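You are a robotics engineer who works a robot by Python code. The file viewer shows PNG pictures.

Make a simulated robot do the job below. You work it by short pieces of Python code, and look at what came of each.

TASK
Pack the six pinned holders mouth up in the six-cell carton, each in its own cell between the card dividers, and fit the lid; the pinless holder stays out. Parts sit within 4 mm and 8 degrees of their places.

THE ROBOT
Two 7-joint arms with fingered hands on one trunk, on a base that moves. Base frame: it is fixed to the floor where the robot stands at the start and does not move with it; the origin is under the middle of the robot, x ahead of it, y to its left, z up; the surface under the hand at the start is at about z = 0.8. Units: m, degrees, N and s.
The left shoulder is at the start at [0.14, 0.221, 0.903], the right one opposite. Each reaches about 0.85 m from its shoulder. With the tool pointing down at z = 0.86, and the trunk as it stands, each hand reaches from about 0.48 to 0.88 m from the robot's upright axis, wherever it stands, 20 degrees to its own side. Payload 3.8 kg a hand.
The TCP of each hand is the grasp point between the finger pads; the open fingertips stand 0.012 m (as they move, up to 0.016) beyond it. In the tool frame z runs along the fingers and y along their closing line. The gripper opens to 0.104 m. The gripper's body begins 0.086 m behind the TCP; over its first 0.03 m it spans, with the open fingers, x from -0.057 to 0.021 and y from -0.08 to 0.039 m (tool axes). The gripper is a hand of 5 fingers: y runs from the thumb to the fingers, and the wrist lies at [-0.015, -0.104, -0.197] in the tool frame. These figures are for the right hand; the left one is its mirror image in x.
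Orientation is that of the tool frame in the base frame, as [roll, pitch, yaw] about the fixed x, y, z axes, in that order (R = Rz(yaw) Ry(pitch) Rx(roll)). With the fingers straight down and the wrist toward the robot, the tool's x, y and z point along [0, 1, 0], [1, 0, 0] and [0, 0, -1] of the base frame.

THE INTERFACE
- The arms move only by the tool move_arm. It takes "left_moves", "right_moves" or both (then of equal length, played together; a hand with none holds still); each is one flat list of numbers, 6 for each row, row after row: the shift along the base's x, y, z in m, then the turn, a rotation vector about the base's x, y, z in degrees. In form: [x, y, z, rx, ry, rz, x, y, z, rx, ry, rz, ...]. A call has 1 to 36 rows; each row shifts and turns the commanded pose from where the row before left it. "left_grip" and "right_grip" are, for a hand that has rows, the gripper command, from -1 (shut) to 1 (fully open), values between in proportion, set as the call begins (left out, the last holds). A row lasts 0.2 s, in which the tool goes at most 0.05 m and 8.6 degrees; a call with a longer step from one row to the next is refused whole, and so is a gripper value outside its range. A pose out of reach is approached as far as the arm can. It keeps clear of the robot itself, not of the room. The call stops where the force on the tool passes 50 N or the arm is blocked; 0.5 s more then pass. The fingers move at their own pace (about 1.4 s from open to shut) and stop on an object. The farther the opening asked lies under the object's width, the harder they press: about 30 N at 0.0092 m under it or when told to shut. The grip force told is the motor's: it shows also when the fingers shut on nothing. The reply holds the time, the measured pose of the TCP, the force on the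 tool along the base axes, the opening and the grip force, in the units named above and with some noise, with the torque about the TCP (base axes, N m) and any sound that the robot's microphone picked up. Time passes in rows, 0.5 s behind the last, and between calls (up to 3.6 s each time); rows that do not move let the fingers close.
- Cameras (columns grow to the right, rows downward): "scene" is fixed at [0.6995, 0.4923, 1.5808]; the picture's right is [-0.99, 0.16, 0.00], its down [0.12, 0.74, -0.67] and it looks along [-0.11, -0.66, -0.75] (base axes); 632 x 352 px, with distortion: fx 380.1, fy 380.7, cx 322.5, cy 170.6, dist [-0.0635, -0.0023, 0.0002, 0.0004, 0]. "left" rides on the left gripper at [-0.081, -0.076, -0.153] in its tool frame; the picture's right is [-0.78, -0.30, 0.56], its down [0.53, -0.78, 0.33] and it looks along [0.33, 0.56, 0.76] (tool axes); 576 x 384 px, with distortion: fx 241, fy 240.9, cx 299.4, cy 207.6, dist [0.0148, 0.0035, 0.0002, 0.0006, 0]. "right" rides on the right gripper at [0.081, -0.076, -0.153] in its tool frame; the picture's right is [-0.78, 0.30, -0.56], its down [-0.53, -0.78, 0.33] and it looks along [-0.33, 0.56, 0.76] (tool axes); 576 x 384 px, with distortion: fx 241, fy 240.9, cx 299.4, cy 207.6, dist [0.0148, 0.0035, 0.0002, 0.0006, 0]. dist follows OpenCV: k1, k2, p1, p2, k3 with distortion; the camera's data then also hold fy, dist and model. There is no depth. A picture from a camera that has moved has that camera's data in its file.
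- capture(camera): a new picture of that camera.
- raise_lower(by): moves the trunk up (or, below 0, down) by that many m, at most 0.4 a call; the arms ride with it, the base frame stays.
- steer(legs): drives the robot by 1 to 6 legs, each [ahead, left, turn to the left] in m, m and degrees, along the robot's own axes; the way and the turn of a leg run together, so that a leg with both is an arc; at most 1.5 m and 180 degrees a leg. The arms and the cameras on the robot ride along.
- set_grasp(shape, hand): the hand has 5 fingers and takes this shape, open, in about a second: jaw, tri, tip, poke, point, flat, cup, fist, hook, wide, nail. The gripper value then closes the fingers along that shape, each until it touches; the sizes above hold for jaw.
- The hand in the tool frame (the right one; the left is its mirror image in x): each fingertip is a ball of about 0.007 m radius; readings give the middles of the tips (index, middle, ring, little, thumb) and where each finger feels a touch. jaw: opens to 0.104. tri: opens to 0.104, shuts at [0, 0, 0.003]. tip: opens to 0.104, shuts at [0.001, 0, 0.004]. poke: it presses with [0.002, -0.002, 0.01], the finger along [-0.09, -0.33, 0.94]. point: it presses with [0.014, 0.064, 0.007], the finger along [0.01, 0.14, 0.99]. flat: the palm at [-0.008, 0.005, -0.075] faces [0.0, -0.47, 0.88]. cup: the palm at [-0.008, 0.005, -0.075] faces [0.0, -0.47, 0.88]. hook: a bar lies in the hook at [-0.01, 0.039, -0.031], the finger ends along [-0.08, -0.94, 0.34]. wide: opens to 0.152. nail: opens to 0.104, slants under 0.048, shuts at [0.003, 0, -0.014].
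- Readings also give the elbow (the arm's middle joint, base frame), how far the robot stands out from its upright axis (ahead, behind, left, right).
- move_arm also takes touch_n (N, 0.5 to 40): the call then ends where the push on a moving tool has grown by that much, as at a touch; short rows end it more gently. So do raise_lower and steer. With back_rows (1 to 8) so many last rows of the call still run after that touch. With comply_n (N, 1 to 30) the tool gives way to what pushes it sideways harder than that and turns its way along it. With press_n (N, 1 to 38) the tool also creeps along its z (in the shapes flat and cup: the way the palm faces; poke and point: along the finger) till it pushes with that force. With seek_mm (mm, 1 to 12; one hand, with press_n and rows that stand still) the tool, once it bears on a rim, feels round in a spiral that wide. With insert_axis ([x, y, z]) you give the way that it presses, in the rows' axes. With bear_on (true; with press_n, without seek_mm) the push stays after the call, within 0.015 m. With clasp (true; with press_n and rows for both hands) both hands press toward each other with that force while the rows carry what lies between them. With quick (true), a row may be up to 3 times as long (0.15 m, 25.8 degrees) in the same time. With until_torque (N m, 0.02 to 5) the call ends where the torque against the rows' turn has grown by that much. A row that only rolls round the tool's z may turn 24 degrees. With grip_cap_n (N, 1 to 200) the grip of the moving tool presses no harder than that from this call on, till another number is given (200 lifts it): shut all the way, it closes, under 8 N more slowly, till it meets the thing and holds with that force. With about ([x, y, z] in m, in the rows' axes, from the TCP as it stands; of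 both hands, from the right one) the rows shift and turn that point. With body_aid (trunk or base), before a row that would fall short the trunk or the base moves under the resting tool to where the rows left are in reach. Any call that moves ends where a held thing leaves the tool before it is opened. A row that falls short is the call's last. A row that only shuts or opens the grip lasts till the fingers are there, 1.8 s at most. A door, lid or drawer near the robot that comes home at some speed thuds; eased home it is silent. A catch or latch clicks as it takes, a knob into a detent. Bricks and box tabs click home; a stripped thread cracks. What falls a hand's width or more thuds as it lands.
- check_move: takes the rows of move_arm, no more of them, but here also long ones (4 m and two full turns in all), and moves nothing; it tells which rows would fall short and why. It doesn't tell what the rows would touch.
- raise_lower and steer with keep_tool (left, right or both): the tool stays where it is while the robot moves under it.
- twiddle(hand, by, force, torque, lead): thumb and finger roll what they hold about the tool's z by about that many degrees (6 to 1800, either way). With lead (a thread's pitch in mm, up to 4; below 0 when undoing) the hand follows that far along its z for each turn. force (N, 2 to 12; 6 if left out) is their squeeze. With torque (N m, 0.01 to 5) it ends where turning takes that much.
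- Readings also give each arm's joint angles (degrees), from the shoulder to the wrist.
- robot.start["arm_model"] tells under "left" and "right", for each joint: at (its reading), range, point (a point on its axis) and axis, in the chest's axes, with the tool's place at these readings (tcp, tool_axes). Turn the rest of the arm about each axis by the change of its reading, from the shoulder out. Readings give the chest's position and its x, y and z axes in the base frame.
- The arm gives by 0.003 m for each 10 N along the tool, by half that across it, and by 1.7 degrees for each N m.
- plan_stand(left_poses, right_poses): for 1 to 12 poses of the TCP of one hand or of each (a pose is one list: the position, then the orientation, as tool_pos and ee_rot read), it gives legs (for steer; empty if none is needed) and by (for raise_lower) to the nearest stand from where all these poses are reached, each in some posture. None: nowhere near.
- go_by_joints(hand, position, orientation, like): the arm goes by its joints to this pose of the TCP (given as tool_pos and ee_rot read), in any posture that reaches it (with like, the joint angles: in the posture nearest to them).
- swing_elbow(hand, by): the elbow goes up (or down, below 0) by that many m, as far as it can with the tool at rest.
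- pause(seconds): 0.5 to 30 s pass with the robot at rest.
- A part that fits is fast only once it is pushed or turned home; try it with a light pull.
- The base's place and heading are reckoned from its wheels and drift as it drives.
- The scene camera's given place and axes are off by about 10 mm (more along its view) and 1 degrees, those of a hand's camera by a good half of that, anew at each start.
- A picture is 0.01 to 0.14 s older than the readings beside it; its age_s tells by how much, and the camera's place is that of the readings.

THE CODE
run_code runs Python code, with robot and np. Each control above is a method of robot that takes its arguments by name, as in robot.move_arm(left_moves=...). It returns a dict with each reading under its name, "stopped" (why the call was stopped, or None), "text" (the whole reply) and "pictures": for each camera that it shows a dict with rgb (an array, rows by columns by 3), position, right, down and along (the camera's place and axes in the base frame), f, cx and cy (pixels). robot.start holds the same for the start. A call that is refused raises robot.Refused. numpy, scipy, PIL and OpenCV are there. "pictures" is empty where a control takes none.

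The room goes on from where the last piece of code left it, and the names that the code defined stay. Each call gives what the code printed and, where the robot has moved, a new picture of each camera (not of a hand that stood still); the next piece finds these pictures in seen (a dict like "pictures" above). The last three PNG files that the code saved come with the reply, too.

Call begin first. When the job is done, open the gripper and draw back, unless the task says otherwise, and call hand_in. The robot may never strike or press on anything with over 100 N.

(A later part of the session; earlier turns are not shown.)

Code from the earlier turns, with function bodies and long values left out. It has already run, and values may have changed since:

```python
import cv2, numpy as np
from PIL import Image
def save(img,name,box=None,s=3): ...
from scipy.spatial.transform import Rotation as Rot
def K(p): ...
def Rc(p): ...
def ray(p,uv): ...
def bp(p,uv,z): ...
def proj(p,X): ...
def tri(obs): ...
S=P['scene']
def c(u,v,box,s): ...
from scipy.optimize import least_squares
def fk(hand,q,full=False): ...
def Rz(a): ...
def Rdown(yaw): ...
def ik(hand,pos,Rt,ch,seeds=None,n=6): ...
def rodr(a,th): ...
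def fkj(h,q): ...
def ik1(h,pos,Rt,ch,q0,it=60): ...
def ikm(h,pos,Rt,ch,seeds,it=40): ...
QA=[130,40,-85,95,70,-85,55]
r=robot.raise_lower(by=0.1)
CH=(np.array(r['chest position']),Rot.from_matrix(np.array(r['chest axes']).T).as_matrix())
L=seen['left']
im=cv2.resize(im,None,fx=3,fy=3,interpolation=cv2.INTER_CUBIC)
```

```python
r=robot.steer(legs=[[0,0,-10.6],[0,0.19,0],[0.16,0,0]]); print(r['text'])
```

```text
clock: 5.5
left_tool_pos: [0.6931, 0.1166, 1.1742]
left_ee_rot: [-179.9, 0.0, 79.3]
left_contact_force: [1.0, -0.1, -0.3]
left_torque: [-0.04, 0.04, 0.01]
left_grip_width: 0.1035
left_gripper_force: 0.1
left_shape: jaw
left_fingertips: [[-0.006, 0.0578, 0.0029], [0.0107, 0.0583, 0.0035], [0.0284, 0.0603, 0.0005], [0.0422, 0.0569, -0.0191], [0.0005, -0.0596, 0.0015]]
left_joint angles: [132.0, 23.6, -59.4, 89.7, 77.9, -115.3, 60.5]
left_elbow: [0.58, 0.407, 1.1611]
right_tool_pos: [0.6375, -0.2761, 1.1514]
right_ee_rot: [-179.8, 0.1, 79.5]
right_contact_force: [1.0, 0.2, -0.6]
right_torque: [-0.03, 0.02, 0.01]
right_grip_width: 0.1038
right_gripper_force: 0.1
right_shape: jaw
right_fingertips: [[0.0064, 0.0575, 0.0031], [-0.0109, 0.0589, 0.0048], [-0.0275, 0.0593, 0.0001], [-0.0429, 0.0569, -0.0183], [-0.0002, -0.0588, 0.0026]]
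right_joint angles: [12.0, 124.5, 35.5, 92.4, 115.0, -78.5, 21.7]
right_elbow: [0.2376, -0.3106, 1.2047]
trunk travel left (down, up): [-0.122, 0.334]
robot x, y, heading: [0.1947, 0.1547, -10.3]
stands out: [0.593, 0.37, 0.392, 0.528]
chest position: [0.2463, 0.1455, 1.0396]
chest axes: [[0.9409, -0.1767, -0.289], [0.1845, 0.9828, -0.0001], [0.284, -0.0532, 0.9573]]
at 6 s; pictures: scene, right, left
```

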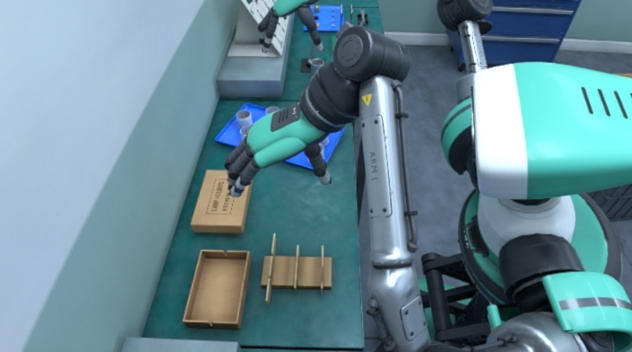

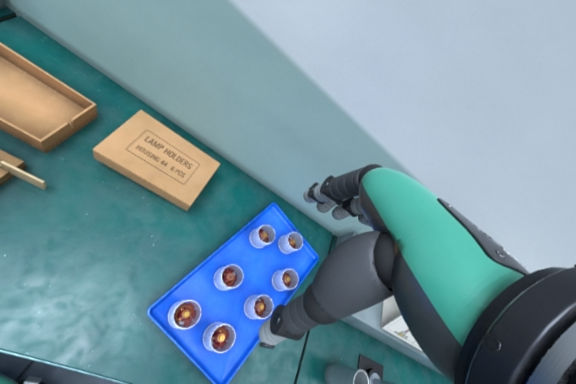

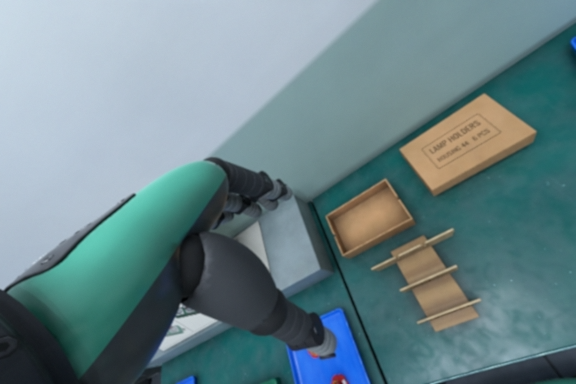

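```python
TH=-10.5
RW=Rz(TH)   # W->base
def toB(p): return RW@np.array(p,float)
def toW(p): return RW.T@np.array(p,float)
LAST=[r]
def upd(r):
    LAST[0]=r; return r
def pose(h,r=None):
    r=r or LAST[0]
    return toW(r[h+'_tool_pos']), RW.T@Rot.from_euler('xyz',r[h+'_ee_rot'],degrees=True).as_matrix()
def picW(p):
    q=dict(p)
    for k in ['position','right','down','along']: q[k]=toW(p[k])
    return q
def show(r=None,hs=('left','right')):
    r=r or LAST[0]
    for h in hs:
        if h+'_tool_pos' not in r: continue
        p,Rm=pose(h,r)
        print(h,'W',p,'rpy',Rot.from_matrix(Rm).as_euler('xyz',degrees=True).round(1),'F',toW(r[h+'_contact_force']).round(1),'T',toW(r[h+'_torque']).round(2),'w',r[h+'_grip_width'],'gf',r[h+'_gripper_force'],'q',np.round(r[h+'_joint angles']).astype(int).tolist())
    if r.get('stopped'): print('STOPPED',r['stopped'])
    for l in r['text'].split('\n'):
        if any(w in l.lower() for w in ['sound','touch','short','heard','thud','click','slip','left the']): print('  >>',l)
def rows_to(p0,R0,p1,R1,step=0.03,astep=6,nmin=1):
    dp=toB(np.array(p1)-p0); rv=toB(Rot.from_matrix(R1@R0.T).as_rotvec(degrees=True))
    n=int(max(nmin,np.ceil(np.linalg.norm(dp)/step),np.ceil(np.linalg.norm(rv)/astep)))
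    return [np.r_[dp/n,rv/n] for _ in range(n)]
def mv(h,rows,grip=None,**kw):
    a={h+'_moves':[float(x) for x in np.ravel(rows)]}
    if grip is not None: a[h+'_grip']=float(grip)
    return upd(robot.move_arm(**a,**kw))
def go(h,p1=None,R1=None,step=0.03,astep=6,grip=None,check=True,still=0,**kw):
    p0,R0=pose(h)
    rows=rows_to(p0,R0,p0 if p1 is None else p1,R0 if R1 is None else R1,step,astep)+[np.zeros(6)]*still
    if check:
        t=robot.check_move(**{h+'_moves':[float(x) for x in np.sum(rows,0)]})['text']
        if 'fall short' in t and 'would fall short' in t: raise RuntimeError(t)
    for i in range(0,len(rows),36):
        r=mv(h,rows[i:i+36],grip,**kw)
        if r['stopped']: break
    return r
def rel(h,d,rv=(0,0,0),step=0.03,astep=6,grip=None,still=0,**kw):
    n=int(max(1,np.ceil(np.linalg.norm(d)/step-1e-9),np.ceil(np.linalg.norm(rv)/astep-1e-9)))
    return mv(h,[np.r_[toB(d)/n,toB(rv)/n]]*n+[np.zeros(6)]*still,grip,**kw)
def chW(r=None):
    r=r or LAST[0]
    return toW(r['chest position']),RW.T@Rot.from_matrix(np.array(r['chest axes']).T).as_matrix()
show()
print(robot.check_move(left_moves=[0,0.05,0,0,0,0])['text'])
go('left',[0.68,0.50,1.12],Rdown(90)); show()
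o=ik1('right',[0.72,-0.12,1.12],Rdown(100),chW(),QA); print(o)
```

```text
left W [0.6602 0.241  1.1742] rpy [-179.9    0.    89.8] F [ 1.   0.1 -0.3] T [-0.05  0.03  0.01] w 0.1035 gf 0.1 q [132, 24, -59, 90, 78, -115, 60]
right W [ 0.6771 -0.1553  1.1514] rpy [-179.8    0.1   90. ] F [ 0.9  0.4 -0.6] T [-0.03  0.01  0.01] w 0.1038 gf 0.1 q [12, 124, 36, 92, 115, -78, 22]
every row is in reach
left fingertips at the last pose, as now bent (base frame): [[0.747, 0.151, 1.173], [0.751, 0.167, 1.172], [0.755, 0.184, 1.176], [0.755, 0.199, 1.195], [0.633, 0.178, 1.173]]
left W [0.678  0.5035 1.1208] rpy [179.9   0.1  89.8] F [-0.4 -0.1  0.2] T [0.03 0.01 0.  ] w 0.1035 gf 0.0 q [132, 66, -70, 100, 87, -100, 32]
right W [ 0.6746 -0.1544  1.1519] rpy [-179.9    0.    90. ] F [-0.7  0.7  0.7] T [ 0.   -0.01  0.01] w 0.1038 gf 0.1 q [12, 124, 35, 93, 115, -78, 22]
(np.float64(8.326672684688674e-14), np.float64(22.165900205724256), array([133.8411,  61.6621, -76.1307,  89.6543,  90.9728, -92.8341,  19.5291]), array([ 0.3933, -0.2757,  1.1122]))
at 8 s; pictures: scene, left
```

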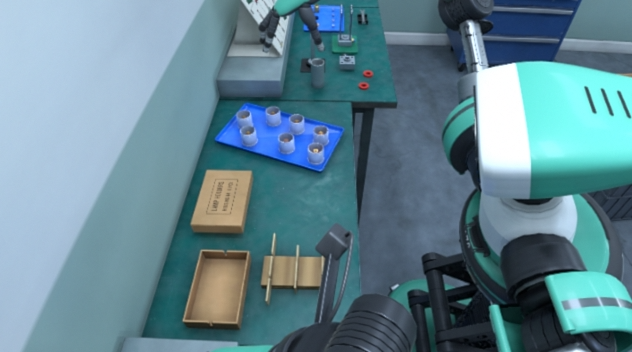

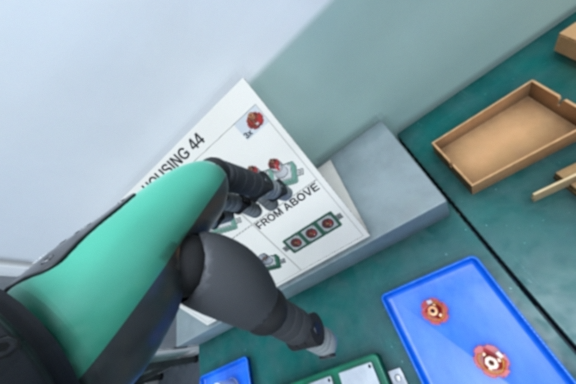

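```python
def gj(h,p,Rm,like):
    return upd(robot.go_by_joints(hand=h,position=[float(x) for x in toB(p)],orientation=[float(x) for x in Rot.from_matrix(RW@Rm).as_euler('xyz',degrees=True)],like=[float(x) for x in like]))
r=gj('right',[0.70,-0.10,1.13],Rdown(100),o[2]); show(); print(r['text'])
```

```text
Traceback (most recent call last):
  File "code12", line 4, in <module>
    r=gj('right',[0.70,-0.10,1.13],Rdown(100),o[2]); show(); print(r['text'])
  File "code12", line 3, in gj
    return upd(robot.go_by_joints(hand=h,position=[float(x) for x in toB(p)],orientation=[float(x) for x in Rot.from_matrix(RW@Rm).as_euler('xyz',degrees=True)],like=[float(x) for x in like]))
               ~~~~~~~~~~~~~~~~~~^^^^^^^^^^^^^^^^^^^^^^^^^^^^^^^^^^^^^^^^^^^^^^^^^^^^^^^^^^^^^^^^^^^^^^^^^^^^^^^^^^^^^^^^^^^^^^^^^^^^^^^^^^^^^^^^^^^^^^^^^^^^^^^^^^^^^^^^^^^^^^^^^^^^^^^^^^^^^^
Refused: it found no way there; nothing moved
at 8 s; pictures: scene
```

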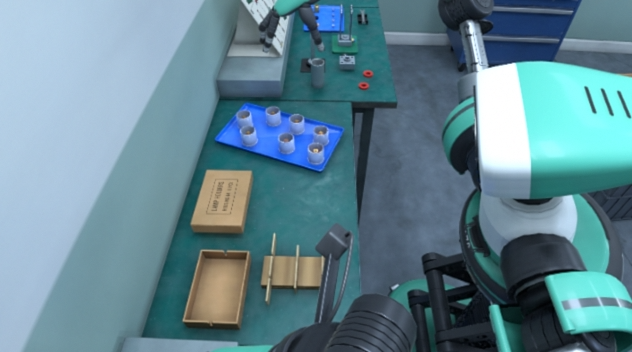

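```python
ch=chW()
qn=LAST[0]['right_joint angles']
for pos in [[0.70,-0.10,1.13],[0.62,-0.2,1.15],[0.62,-0.3,1.15],[0.55,-0.3,1.15],[0.5,-0.3,1.15],[0.55,-0.4,1.15],[0.5,-0.4,1.1]]:
    a=ik1('right',pos,Rdown(90),ch,qn,12); b=ik1('right',pos,Rdown(90),ch,QA,40)
    dev=[];zs=[]
    for t in np.linspace(0,1,21):
        p=ch[0]+ch[1]@fkj('right',a[2]*(1-t)+b[2]*t)[0]; dev.append(np.linalg.norm(p-pos)); zs.append(p[2]-pos[2])
    print(pos,round(a[0],1),a[2].round(),round(b[0],1),b[2].round(),round(max(dev),3),round(min(zs),3))
```

```text
[0.7, -0.1, 1.13] 0.0 [  4. 129.  40.  95. 114. -73.  30.] 0.0 [138.  61. -79.  95.  88. -97.  34.] 0.203 -0.068
[0.62, -0.2, 1.15] 0.0 [ 25. 113.  31.  98. 110. -87.  19.] 0.0 [ 139.   76.  -70.   98.   91. -106.   23.] 0.09 -0.046
[0.62, -0.3, 1.15] 0.0 [ 25. 108.  29.  84. 106. -91.   3.] 0.0 [ 138.   79.  -68.   84.   87. -106.    5.] 0.084 -0.053
[0.55, -0.3, 1.15] 0.0 [  45.   95.   26.   94.   97. -107.    7.] 0.0 [ 132.   87.  -55.   94.   91. -113.    7.] 0.018 -0.012
[0.5, -0.3, 1.15] 38.9 [  49.   87.   35.   99.   91. -115.    8.] 0.9 [ 112.   94.  -33.   99.   97. -115.    8.] 0.025 0.0
[0.55, -0.4, 1.15] 0.0 [  39.  100.   26.   73.   97. -103.  -13.] 0.0 [ 137.   84.  -59.   73.   82. -113.  -13.] 0.045 -0.036
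[0.5, -0.4, 1.1] 44.2 [  35.   79.   51.   88.   76. -115.  -13.] 0.0 [ 96. 108. -36.  88. 103. -98. -13.] 0.075 0.0
at 8 s; pictures: none, as the robot has not moved
```

```python
go('right',[0.58,-0.26,1.15],Rdown(90)); show(hs=['right'])
b=ik1('right',[0.59,-0.25,1.15],Rdown(90),chW(),QA,40); print(b[2])
r=gj('right',[0.59,-0.25,1.15],Rdown(90),b[2]); show()
```

```text
right W [ 0.5789 -0.2587  1.1492] rpy [179.9  -0.1  89.9] F [-0.2 -0.5 -1. ] T [-0.02 -0.03 -0.02] w 0.1038 gf 0.0 q [36, 102, 29, 97, 103, -99, 13]
[ 136.9901   81.3726  -64.5897   96.6078   91.2993 -108.9046   15.1348]
left W [0.6777 0.5006 1.1209] rpy [179.9   0.   89.9] F [ 0.5  0.3 -0.5] T [-0.04 -0.03  0.03] w 0.1035 gf 0.1 q [117, 67, -59, 103, 82, -100, 33]
right W [ 0.5894 -0.251   1.1499] rpy [179.8   0.   89.9] F [ 0.1 -1.8  0.7] T [ 0.08 -0.06  0.  ] w 0.1038 gf 0.1 q [89, 78, -18, 100, 84, -112, 15]
at 13 s; pictures: scene, right
```

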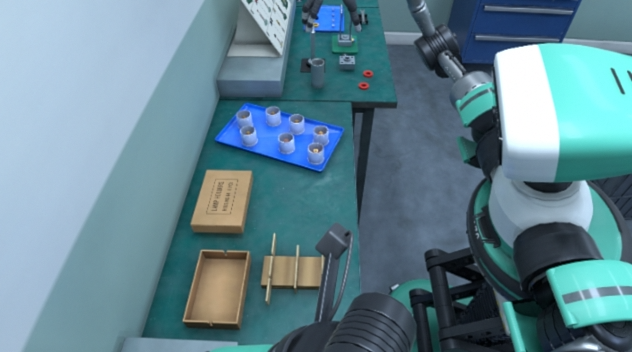

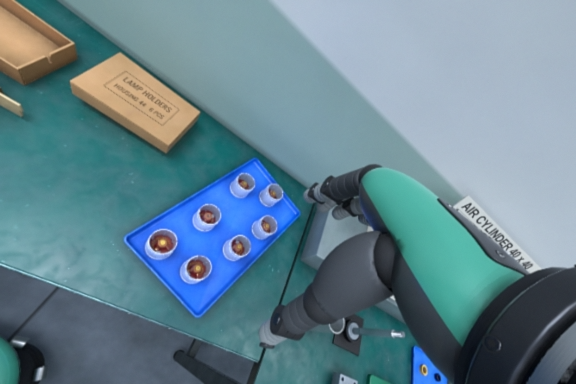

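```python
print(chW(),LAST[0]['trunk travel left (down, up)'])
SW=picW(S)
print('wall',[bp(SW,uv,0.8) for uv in [(219,101),(185,215),(143,336)]])
VIEWS=[]
def snap(h,tag='',wait=0.5):
    if wait: upd(robot.pause(seconds=wait))
    r=robot.capture(camera=h)
    p=picW(r['pictures'][h]); p['hand']=h; p['tag']=tag
    if h!='scene':
        p['tool']=pose(h,r if h+'_tool_pos' in r else LAST[0]); p['tips']=(r if h+'_fingertips' in r else LAST[0])[h+'_fingertips']
    VIEWS.append(p); return len(VIEWS)-1
go('right',[0.70,-0.10,1.05],Rdown(100)); show(hs=['right'])
print(snap('right'))
go('right',[0.72,0.08,0.97],Rdown(110)); show(hs=['right'])
print(snap('right'))
print(robot.capture(camera='right')['text'])
save(VIEWS[0]['rgb'],'a.png',None,2);save(VIEWS[1]['rgb'],'b.png',None,2)
```

```text
(array([0.202 , 0.1894, 1.0687]), array([[ 0.9691,  0.0024,  0.2465],
       [-0.0023,  1.    , -0.0007],
       [-0.2465,  0.0001,  0.9691]])) [-0.122, 0.334]
wall [array([ 0.9613, -0.3898,  0.8   ]), array([0.9547, 0.0697, 0.8   ]), array([0.9666, 0.3691, 0.8   ])]
right W [ 0.6999 -0.1004  1.0508] rpy [-180.     0.2  100.1] F [-0.4  0.3  1.2] T [ 0.02 -0.01 -0.02] w 0.1038 gf 0.1 q [89, 61, -36, 107, 75, -98, 25]
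0
right W [0.7195 0.0826 0.9688] rpy [-179.6   -0.4  110. ] F [-0.5  0.8  0.3] T [0.03 0.03 0.  ] w 0.1038 gf 0.0 q [88, 40, -48, 110, 63, -94, 36]
1
taken
at 18 s; pictures: scene, right, a.png, b.png
```

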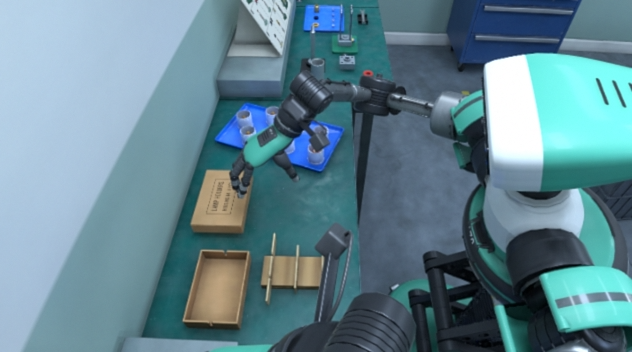

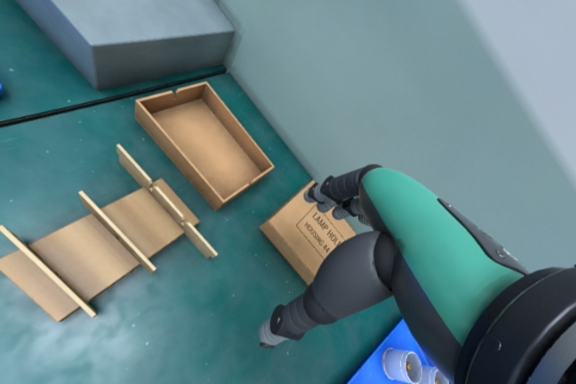

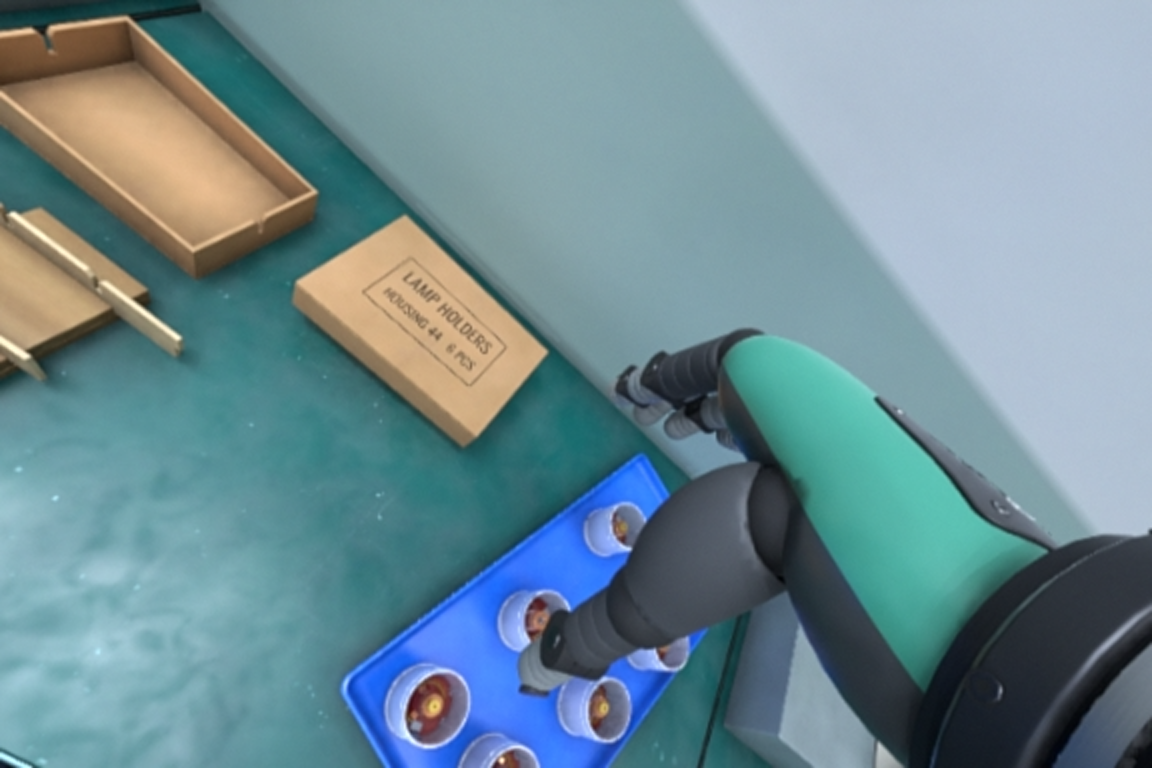

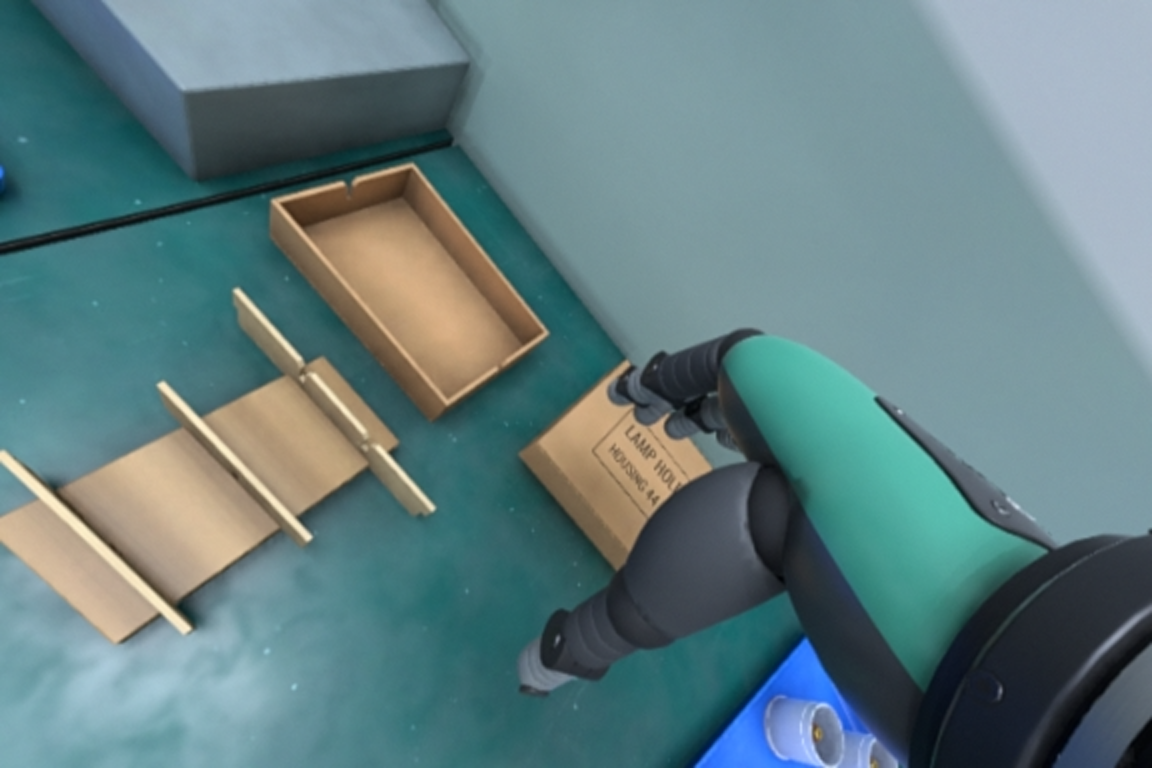

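```python
print(toW(LAST[0]['right_elbow']))
r=upd(robot.swing_elbow(hand='right',by=0.10)); show(hs=['right']); print(toW(r['right_elbow']))
def tilt(Rm,rv): return Rot.from_rotvec(rv,degrees=True).as_matrix()@Rm
ids=[]
for p,Rm in [([0.80,0.15,0.92],Rdown(110)),([0.84,0.24,0.92],Rdown(135)),([0.80,0.22,0.93],Rdown(175)),([0.72,0.20,0.92],Rdown(150))]:
    try:
        go('right',p,Rm); show(hs=['right']); ids.append(snap('right'))
    except RuntimeError as e: print(e)
def sheet(ids,name,s=1.5,cols=2):
    ims=[cv2.resize(VIEWS[i]['rgb'],None,fx=s,fy=s,interpolation=cv2.INTER_CUBIC) for i in ids]
    while len(ims)%cols: ims.append(ims[0]*0)
    Image.fromarray(np.vstack([np.hstack(ims[i:i+cols]) for i in range(0,len(ims),cols)])).save(name)
sheet(ids,'a.png'); print(ids,toW(LAST[0]['right_elbow']))
```

```text
[ 0.4791 -0.2042  0.9911]
right W [0.7209 0.0811 0.9697] rpy [-179.6   -0.4  110. ] F [ 0.3  0.9 -0.1] T [0.02 0.04 0.01] w 0.1038 gf 0.0 q [118, 50, -82, 110, 79, -75, 42]
[ 0.454  -0.2395  1.0879]
right W [0.7987 0.15   0.918 ] rpy [-179.6    0.2  110.1] F [0.3 0.2 0.1] T [-0.03 -0.05  0.  ] w 0.1038 gf 0.1 q [114, 31, -85, 90, 72, -70, 41]
right W [0.8413 0.2405 0.9217] rpy [179.7  -0.1 135. ] F [-0.3 -0.1  0. ] T [ 0.    0.   -0.01] w 0.1038 gf 0.1 q [110, 12, -80, 60, 86, -64, 4]
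right W [0.7994 0.2205 0.9283] rpy [179.8   0.2 175.2] F [-0.2 -0.2 -0.2] T [-0.03 -0.05 -0.01] w 0.1038 gf 0.1 q [107, 12, -71, 53, 105, -79, -45]
right W [0.7211 0.1996 0.9217] rpy [-179.9    0.   150.1] F [ 0.3 -0.  -0.2] T [-0.01  0.03  0.01] w 0.1038 gf 0.0 q [107, 33, -76, 96, 90, -67, 3]
[2, 3, 4, 5] [ 0.5116 -0.1695  1.0415]
at 28 s; pictures: scene, right, a.png
```

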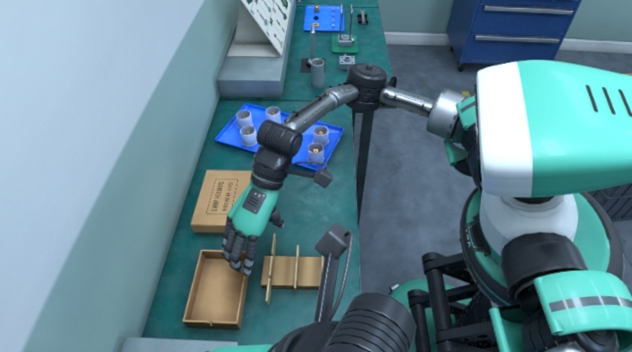

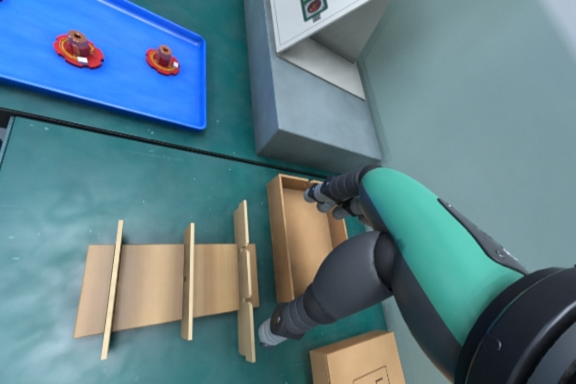

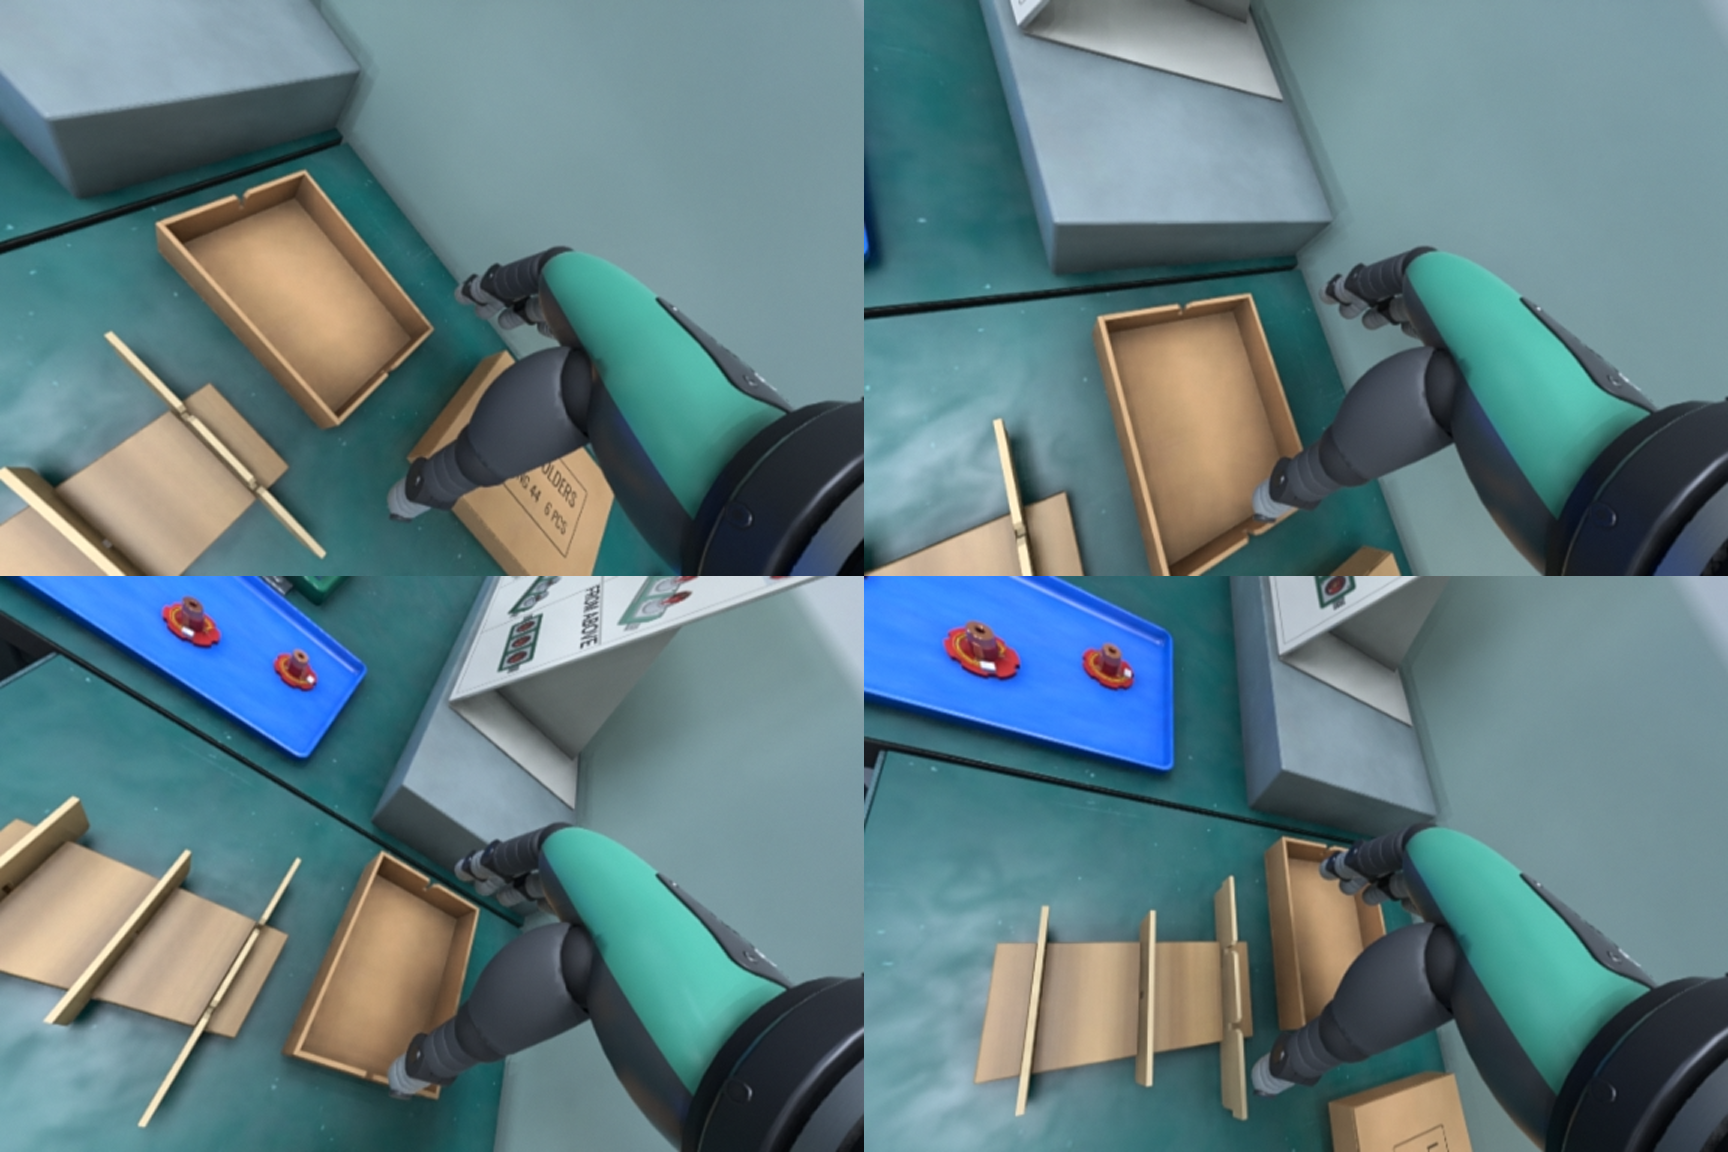

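```python
ids=[]
for p,Rm in [([0.70,0.13,0.90],tilt(Rdown(100),[0,-20,0])),([0.74,0.04,0.92],Rdown(70)),([0.76,-0.02,0.92],tilt(Rdown(150),[20,0,0])),([0.78,-0.12,0.93],Rdown(100)),
             ([0.80,-0.30,0.94],Rdown(100)),([0.82,-0.27,0.95],Rdown(140)),([0.72,-0.33,0.95],Rdown(75)),([0.68,-0.27,0.93],Rdown(110))]:
    try:
        go('right',p,Rm); show(hs=['right']); ids.append(snap('right'))
    except RuntimeError as e: print(e)
sheet(ids[:4],'a.png'); sheet(ids[4:],'b.png'); print(ids,toW(LAST[0]['right_elbow']))
```

```text
right W [0.6998 0.1298 0.9009] rpy [160.3   3.3  99.4] F [0.1 0.4 0.4] T [0.01 0.   0.  ] w 0.1038 gf 0.1 q [103, 46, -83, 130, 35, -81, 74]
right W [0.7397 0.0403 0.9206] rpy [-179.8   -0.1   69.6] F [ 0.4 -0.4 -0.6] T [ 0.02  0.   -0.02] w 0.1038 gf 0.0 q [109, 45, -78, 110, 59, -97, 79]
right W [ 0.7598 -0.0204  0.9207] rpy [162.2  -9.5 151.6] F [-0.8 -0.1 -0.1] T [0.03 0.03 0.04] w 0.1038 gf 0.1 q [88, 60, -59, 86, 120, -66, -38]
right W [ 0.7812 -0.1207  0.9296] rpy [179.8  -0.2  99.7] F [-0.1 -1.4 -0.6] T [0.01 0.   0.  ] w 0.1038 gf 0.1 q [103, 66, -70, 97, 78, -72, 21]
right W [ 0.8    -0.2997  0.9389] rpy [-179.7   -0.4  100. ] F [0.7 0.  0.2] T [0.01 0.01 0.  ] w 0.1038 gf 0.1 q [103, 67, -66, 66, 88, -73, -12]
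right W [ 0.8173 -0.2691  0.951 ] rpy [179.8   0.  140.2] F [-0.6 -0.4 -0.3] T [-0.01  0.03  0.01] w 0.1038 gf 0.0 q [114, 44, -66, 24, 100, -92, -66]
right W [ 0.7205 -0.3308  0.9479] rpy [-179.9    0.3   74.8] F [-0.1 -0.7 -0.9] T [-0.01  0.03  0.01] w 0.1038 gf 0.1 q [101, 84, -66, 91, 76, -74, 21]
right W [ 0.6807 -0.2692  0.931 ] rpy [179.8   0.2 109.9] F [-0.3  0.1 -0.7] T [ 0.01  0.03 -0.02] w 0.1038 gf 0.1 q [97, 92, -65, 98, 101, -69, -14]
[6, 7, 8, 9, 10, 11, 12, 13] [ 0.2693 -0.3251  1.0406]
at 50 s; pictures: scene, right, a.png, b.png
```

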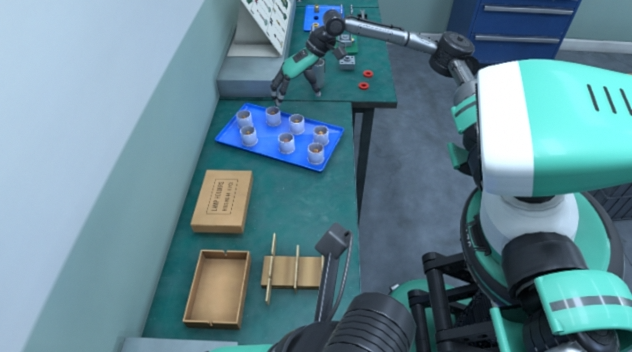

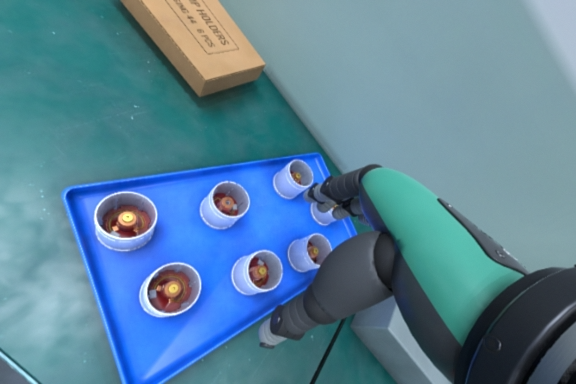

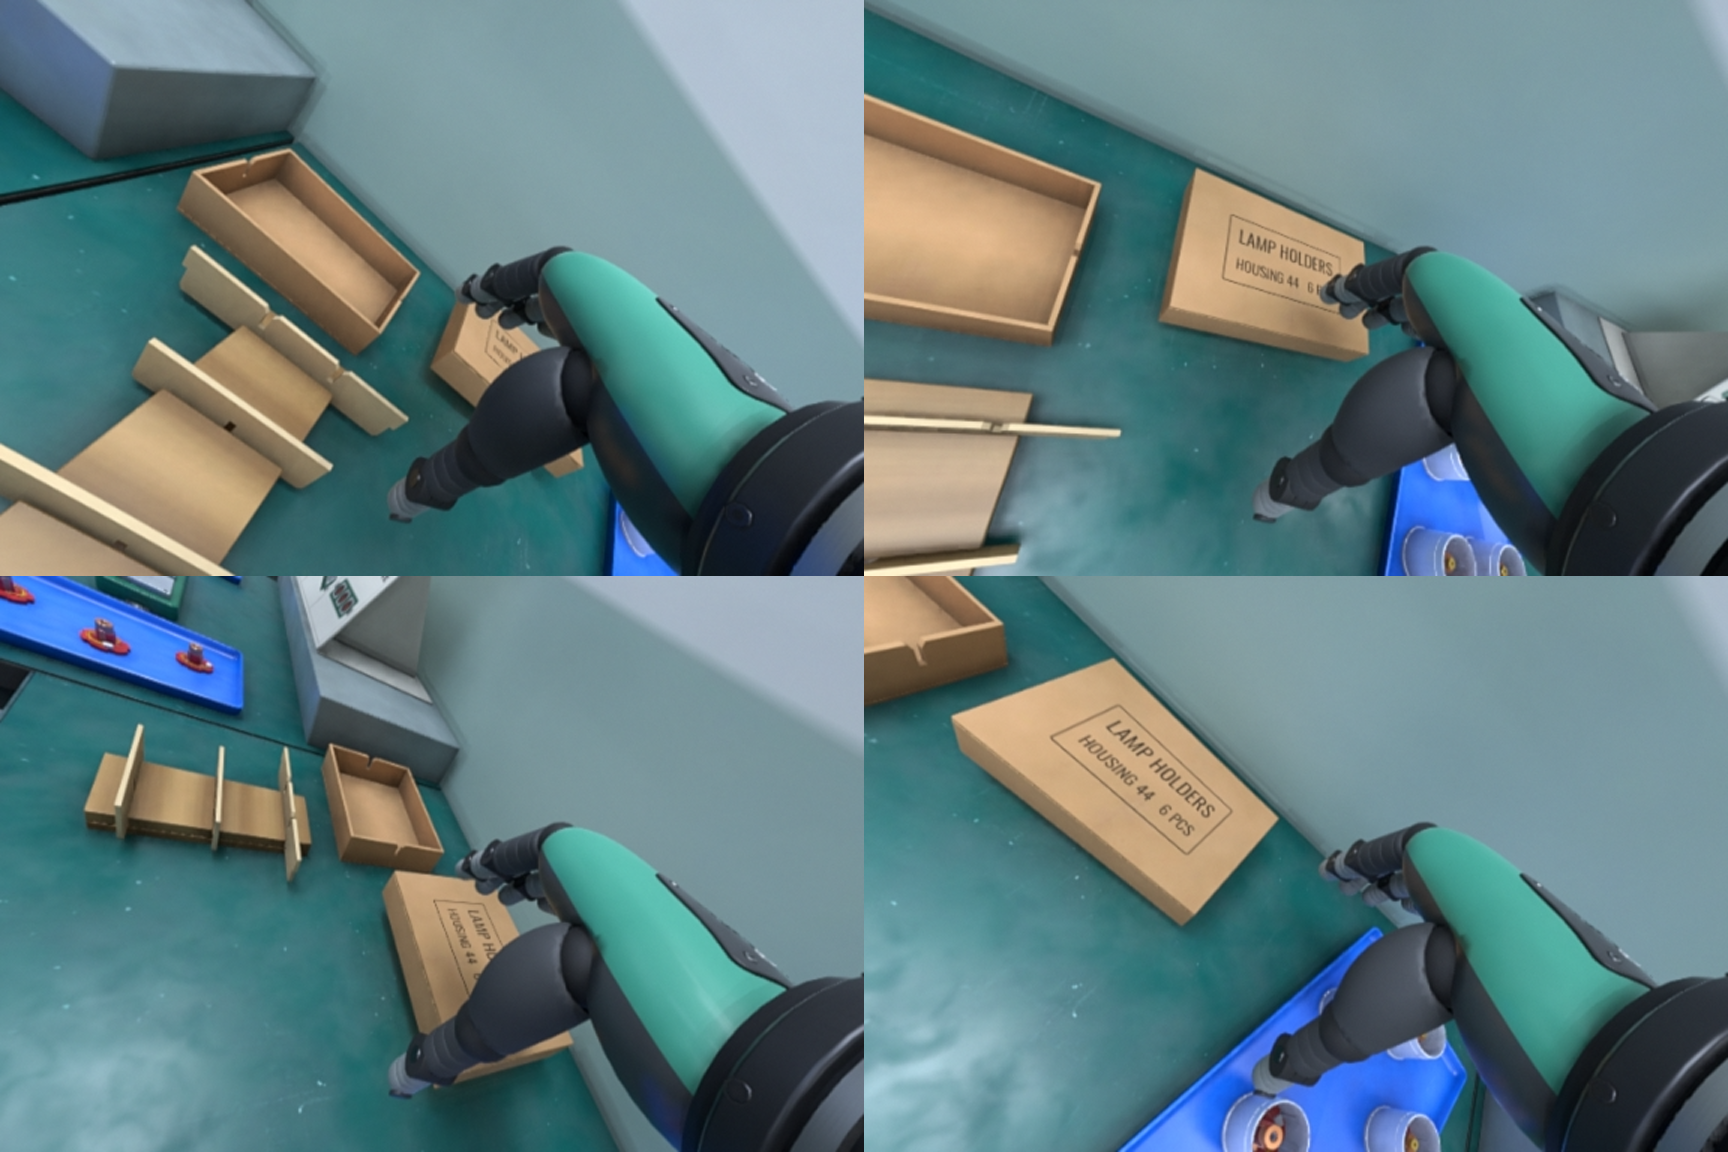

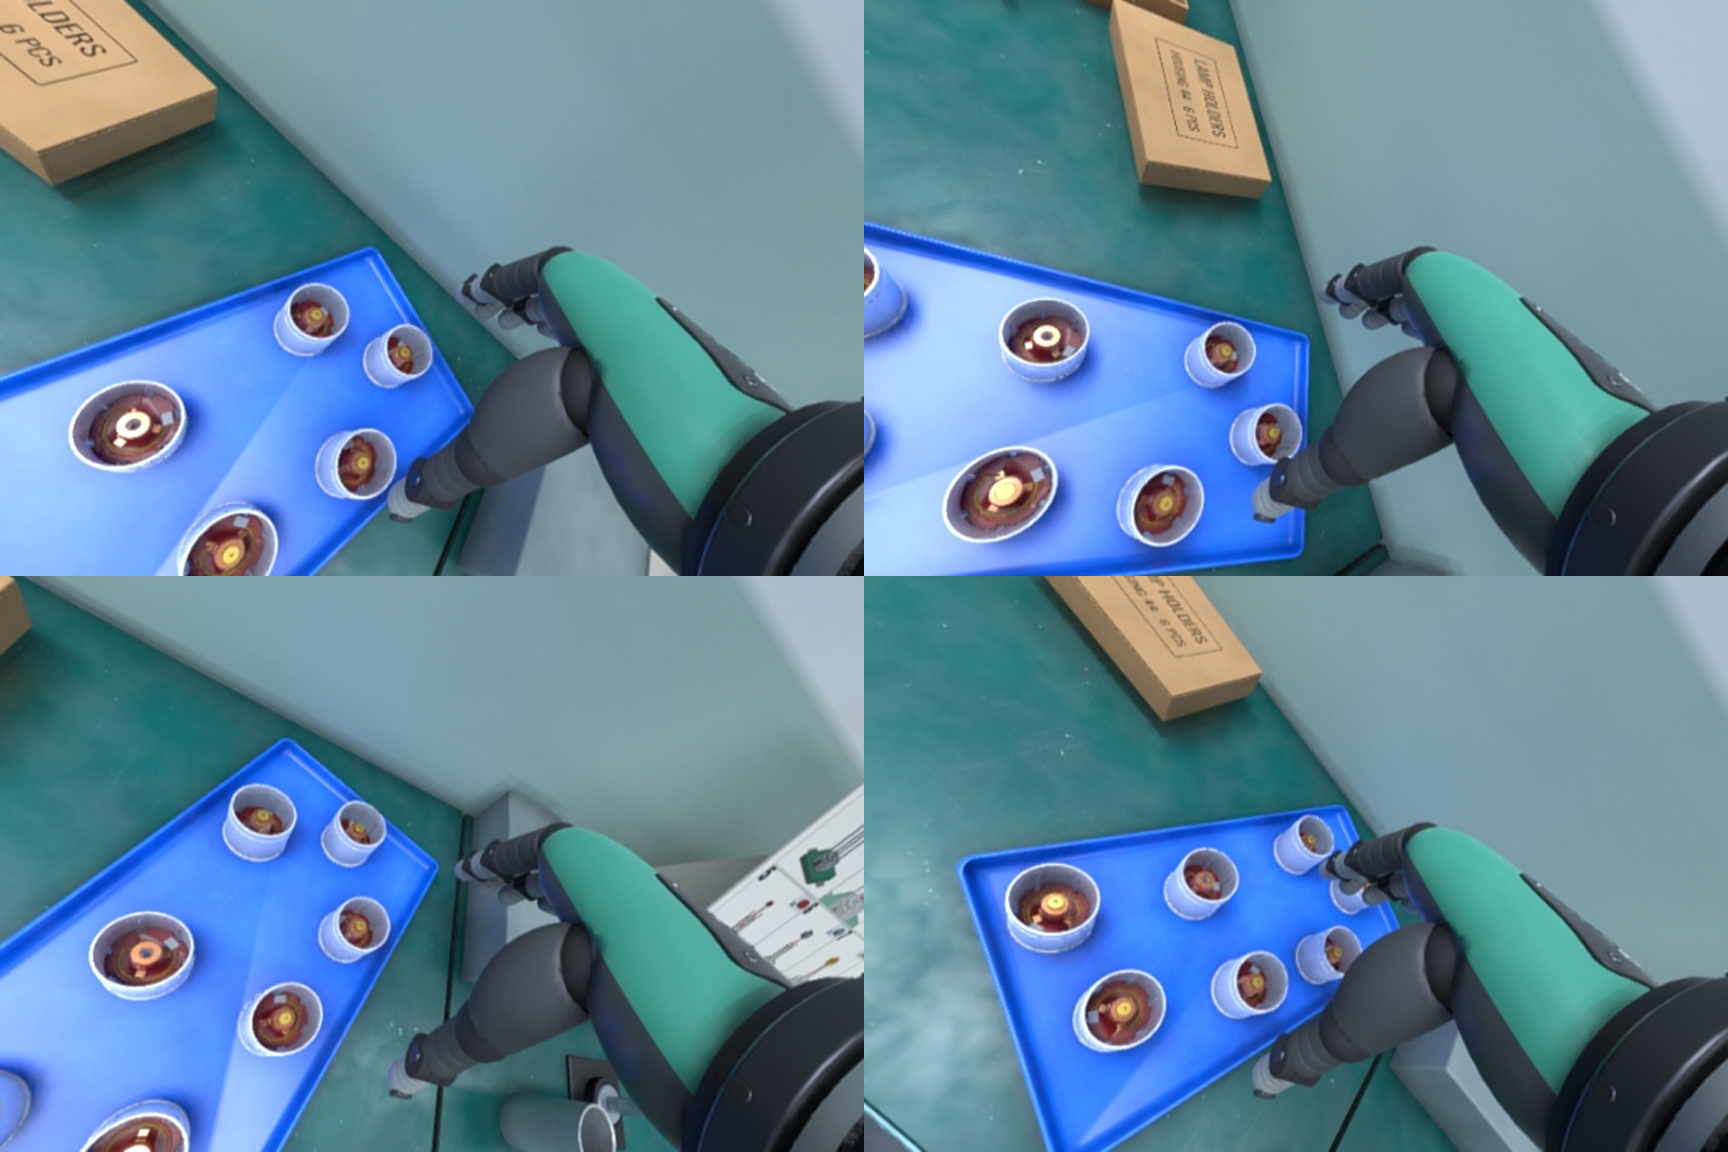

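```python
def q2(u,v): return c(u,v,(0,0),2)
def q15(u,v): return c(u%864,v%576,(0,0),1.5)
OBS={}
def add(vi,f,**k):
    for n,uv in k.items(): OBS.setdefault(n,[]).append((vi,f(*uv)))
add(0,q2,cB=(128,17),cC=(317,192),cD=(194,250),lA=(296,282),lB=(405,215),lC=(548,351),lD=(470,438),L1=(180,339))
add(1,q2,cA=(272,200),cB=(414,164),cC=(549,333),cD=(443,408),L0=(237,290),L1=(432,511),S0=(162,383),S1=(309,540),T0=(2,453),T1=(189,630))
add(2,q15,cA=(157,222),cB=(305,171),cC=(433,328),cD=(336,424),L0=(108,333),L1=(323,555))
add(3,q15,cA=(1097,317),cB=(1252,295),L0=(998,420))
add(4,q15,cA=(382,852),cB=(479,909),cD=(290,1052),cC=(438,1096),L0=(298,859),L1=(142,1125),S0=(187,851),S1=(48,1021))
add(5,q15,cA=(1283,837),L0=(1231,877),L1=(1244,1118),S0=(1153,911),S1=(1149,1086),T0=(1045,907),T1=(1019,1114))
add(6,q15,cA=(194,172),cB=(290,149),cC=(419,271),cD=(380,332),L0=(193,246),L1=(407,418),S0=(153,339),S1=(331,467))
add(7,q15,cC=(1101,184),cD=(1053,331),lB=(1197,169),lC=(1363,242),lD=(1368,353),L1=(1120,433))
add(8,q15,cA=(329,744),cB=(407,766),cC=(443,851),cD=(343,840),T0=(140,725),T1=(118,805),S0=(222,747))
add(9,q15,lA=(952,716),lB=(1114,659),lC=(1278,818),lD=(1193,916),cC=(1004,622))
add(10,q15,lC=(217,88),lD=(39,153))
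add(11,q15,lC=(1270,179),lD=(1147,161))
add(13,q15,lC=(1261,673),lD=(1168,696))
HE={'right':np.zeros(6),'left':np.zeros(6),'scene':np.zeros(6)}
def cor(p,he=None,dv=None):
    he=HE[p['hand']] if he is None else he
    if dv is None: dv=p.get('dv',np.zeros(6))
    he=he+dv
    R0=Rc(p); R1=R0@cv2.Rodrigues(np.radians(he[3:]))[0]
    q=dict(p); q['position']=np.array(p['position'])+R0@he[:3]/1000; q['right'],q['down'],q['along']=R1.T
    return q
names=list(OBS)
X0=np.array([tri([(VIEWS[i],uv) for i,uv in OBS[n]])[0] for n in names])
def res(x):
    he=x[:6];X=x[6:].reshape(-1,3)/1000; cv={i:cor(VIEWS[i],he) for i in range(len(VIEWS))}
    out=[proj(cv[i],X[k])[0]-uv for k,n in enumerate(names) for i,uv in OBS[n]]
    return np.r_[np.ravel(out),he[:3]/8,he[3:]/1]
x0=np.r_[np.zeros(6),X0.ravel()*1000]
print('before',np.sqrt(np.mean(res(x0)**2)))
s=least_squares(res,x0,loss='soft_l1',f_scale=0.7)
print('after',np.sqrt(np.mean(s.fun**2)),s.x[:6],np.sqrt(np.diag(np.linalg.inv(s.jac.T@s.jac)))[:6]*0.5)
HE['right']=s.x[:6].copy()
PT=dict(zip(names,s.x[6:].reshape(-1,3)/1000))
for n in names: print(n,PT[n],[ (i,float(np.linalg.norm(proj(cor(VIEWS[i]),PT[n])[0]-uv).round(1))) for i,uv in OBS[n]])
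```

```text
before 1.3561513953456312
after 1.0064325720329166 [ 1.7543 -0.8685 -6.9765  0.1005  0.2423 -0.1382] [0.8919 0.8138 0.9905 0.1052 0.1065 0.0794]
cB [0.8755 0.3183 0.8365] [(0, 1.7), (1, 0.7), (2, 1.0), (3, 1.4), (4, 0.6), (6, 0.2), (8, 2.3)]
cC [0.8747 0.1602 0.8367] [(0, 1.7), (1, 0.4), (2, 0.5), (4, 0.8), (6, 0.3), (7, 0.9), (8, 0.2), (9, 0.7)]
cD [0.7677 0.16   0.8331] [(0, 2.5), (1, 2.0), (2, 0.7), (4, 2.3), (6, 2.1), (7, 1.3), (8, 4.8)]
lA [0.7866 0.098  0.8628] [(0, 0.5), (9, 0.2)]
lB [0.9082 0.1034 0.8529] [(0, 1.0), (7, 0.5), (9, 0.8)]
lC [ 0.9072 -0.0646  0.8532] [(0, 1.3), (7, 0.8), (9, 1.0), (10, 2.1), (11, 1.4), (13, 1.0)]
lD [ 0.7911 -0.0639  0.8511] [(0, 1.8), (7, 1.4), (9, 2.8), (10, 4.4), (11, 0.0), (13, 2.3)]
L1 [0.7151 0.115  0.8404] [(0, 1.9), (1, 1.7), (2, 1.0), (4, 0.2), (5, 1.5), (6, 0.7), (7, 0.5)]
cA [0.7677 0.319  0.8376] [(1, 0.7), (2, 1.5), (3, 0.6), (4, 1.4), (5, 0.9), (6, 1.2), (8, 0.2)]
L0 [0.7152 0.2741 0.8418] [(1, 0.5), (2, 1.4), (3, 0.8), (4, 0.8), (5, 0.7), (6, 0.5)]
S0 [0.6602 0.2442 0.8424] [(1, 1.1), (4, 0.7), (5, 1.6), (6, 0.9), (8, 0.6)]
S1 [0.6601 0.1448 0.8408] [(1, 1.8), (4, 0.2), (5, 1.5), (6, 1.2)]
T0 [0.6052 0.245  0.8426] [(1, 1.0), (5, 1.6), (8, 0.2)]
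T1 [0.6054 0.1458 0.8415] [(1, 1.8), (5, 1.0), (8, 0.2)]
at 50 s; pictures: none, as the robot has not moved
```

```python
save(VIEWS[6]['rgb'],'a.png',(70,85,300,340),5)
save(VIEWS[8]['rgb'],'b.png',(45,85,320,230),5)
save(VIEWS[2]['rgb'],'c.png',(55,100,305,384),4)
```

```text
at 50 s; pictures: a.png, b.png, c.png
```

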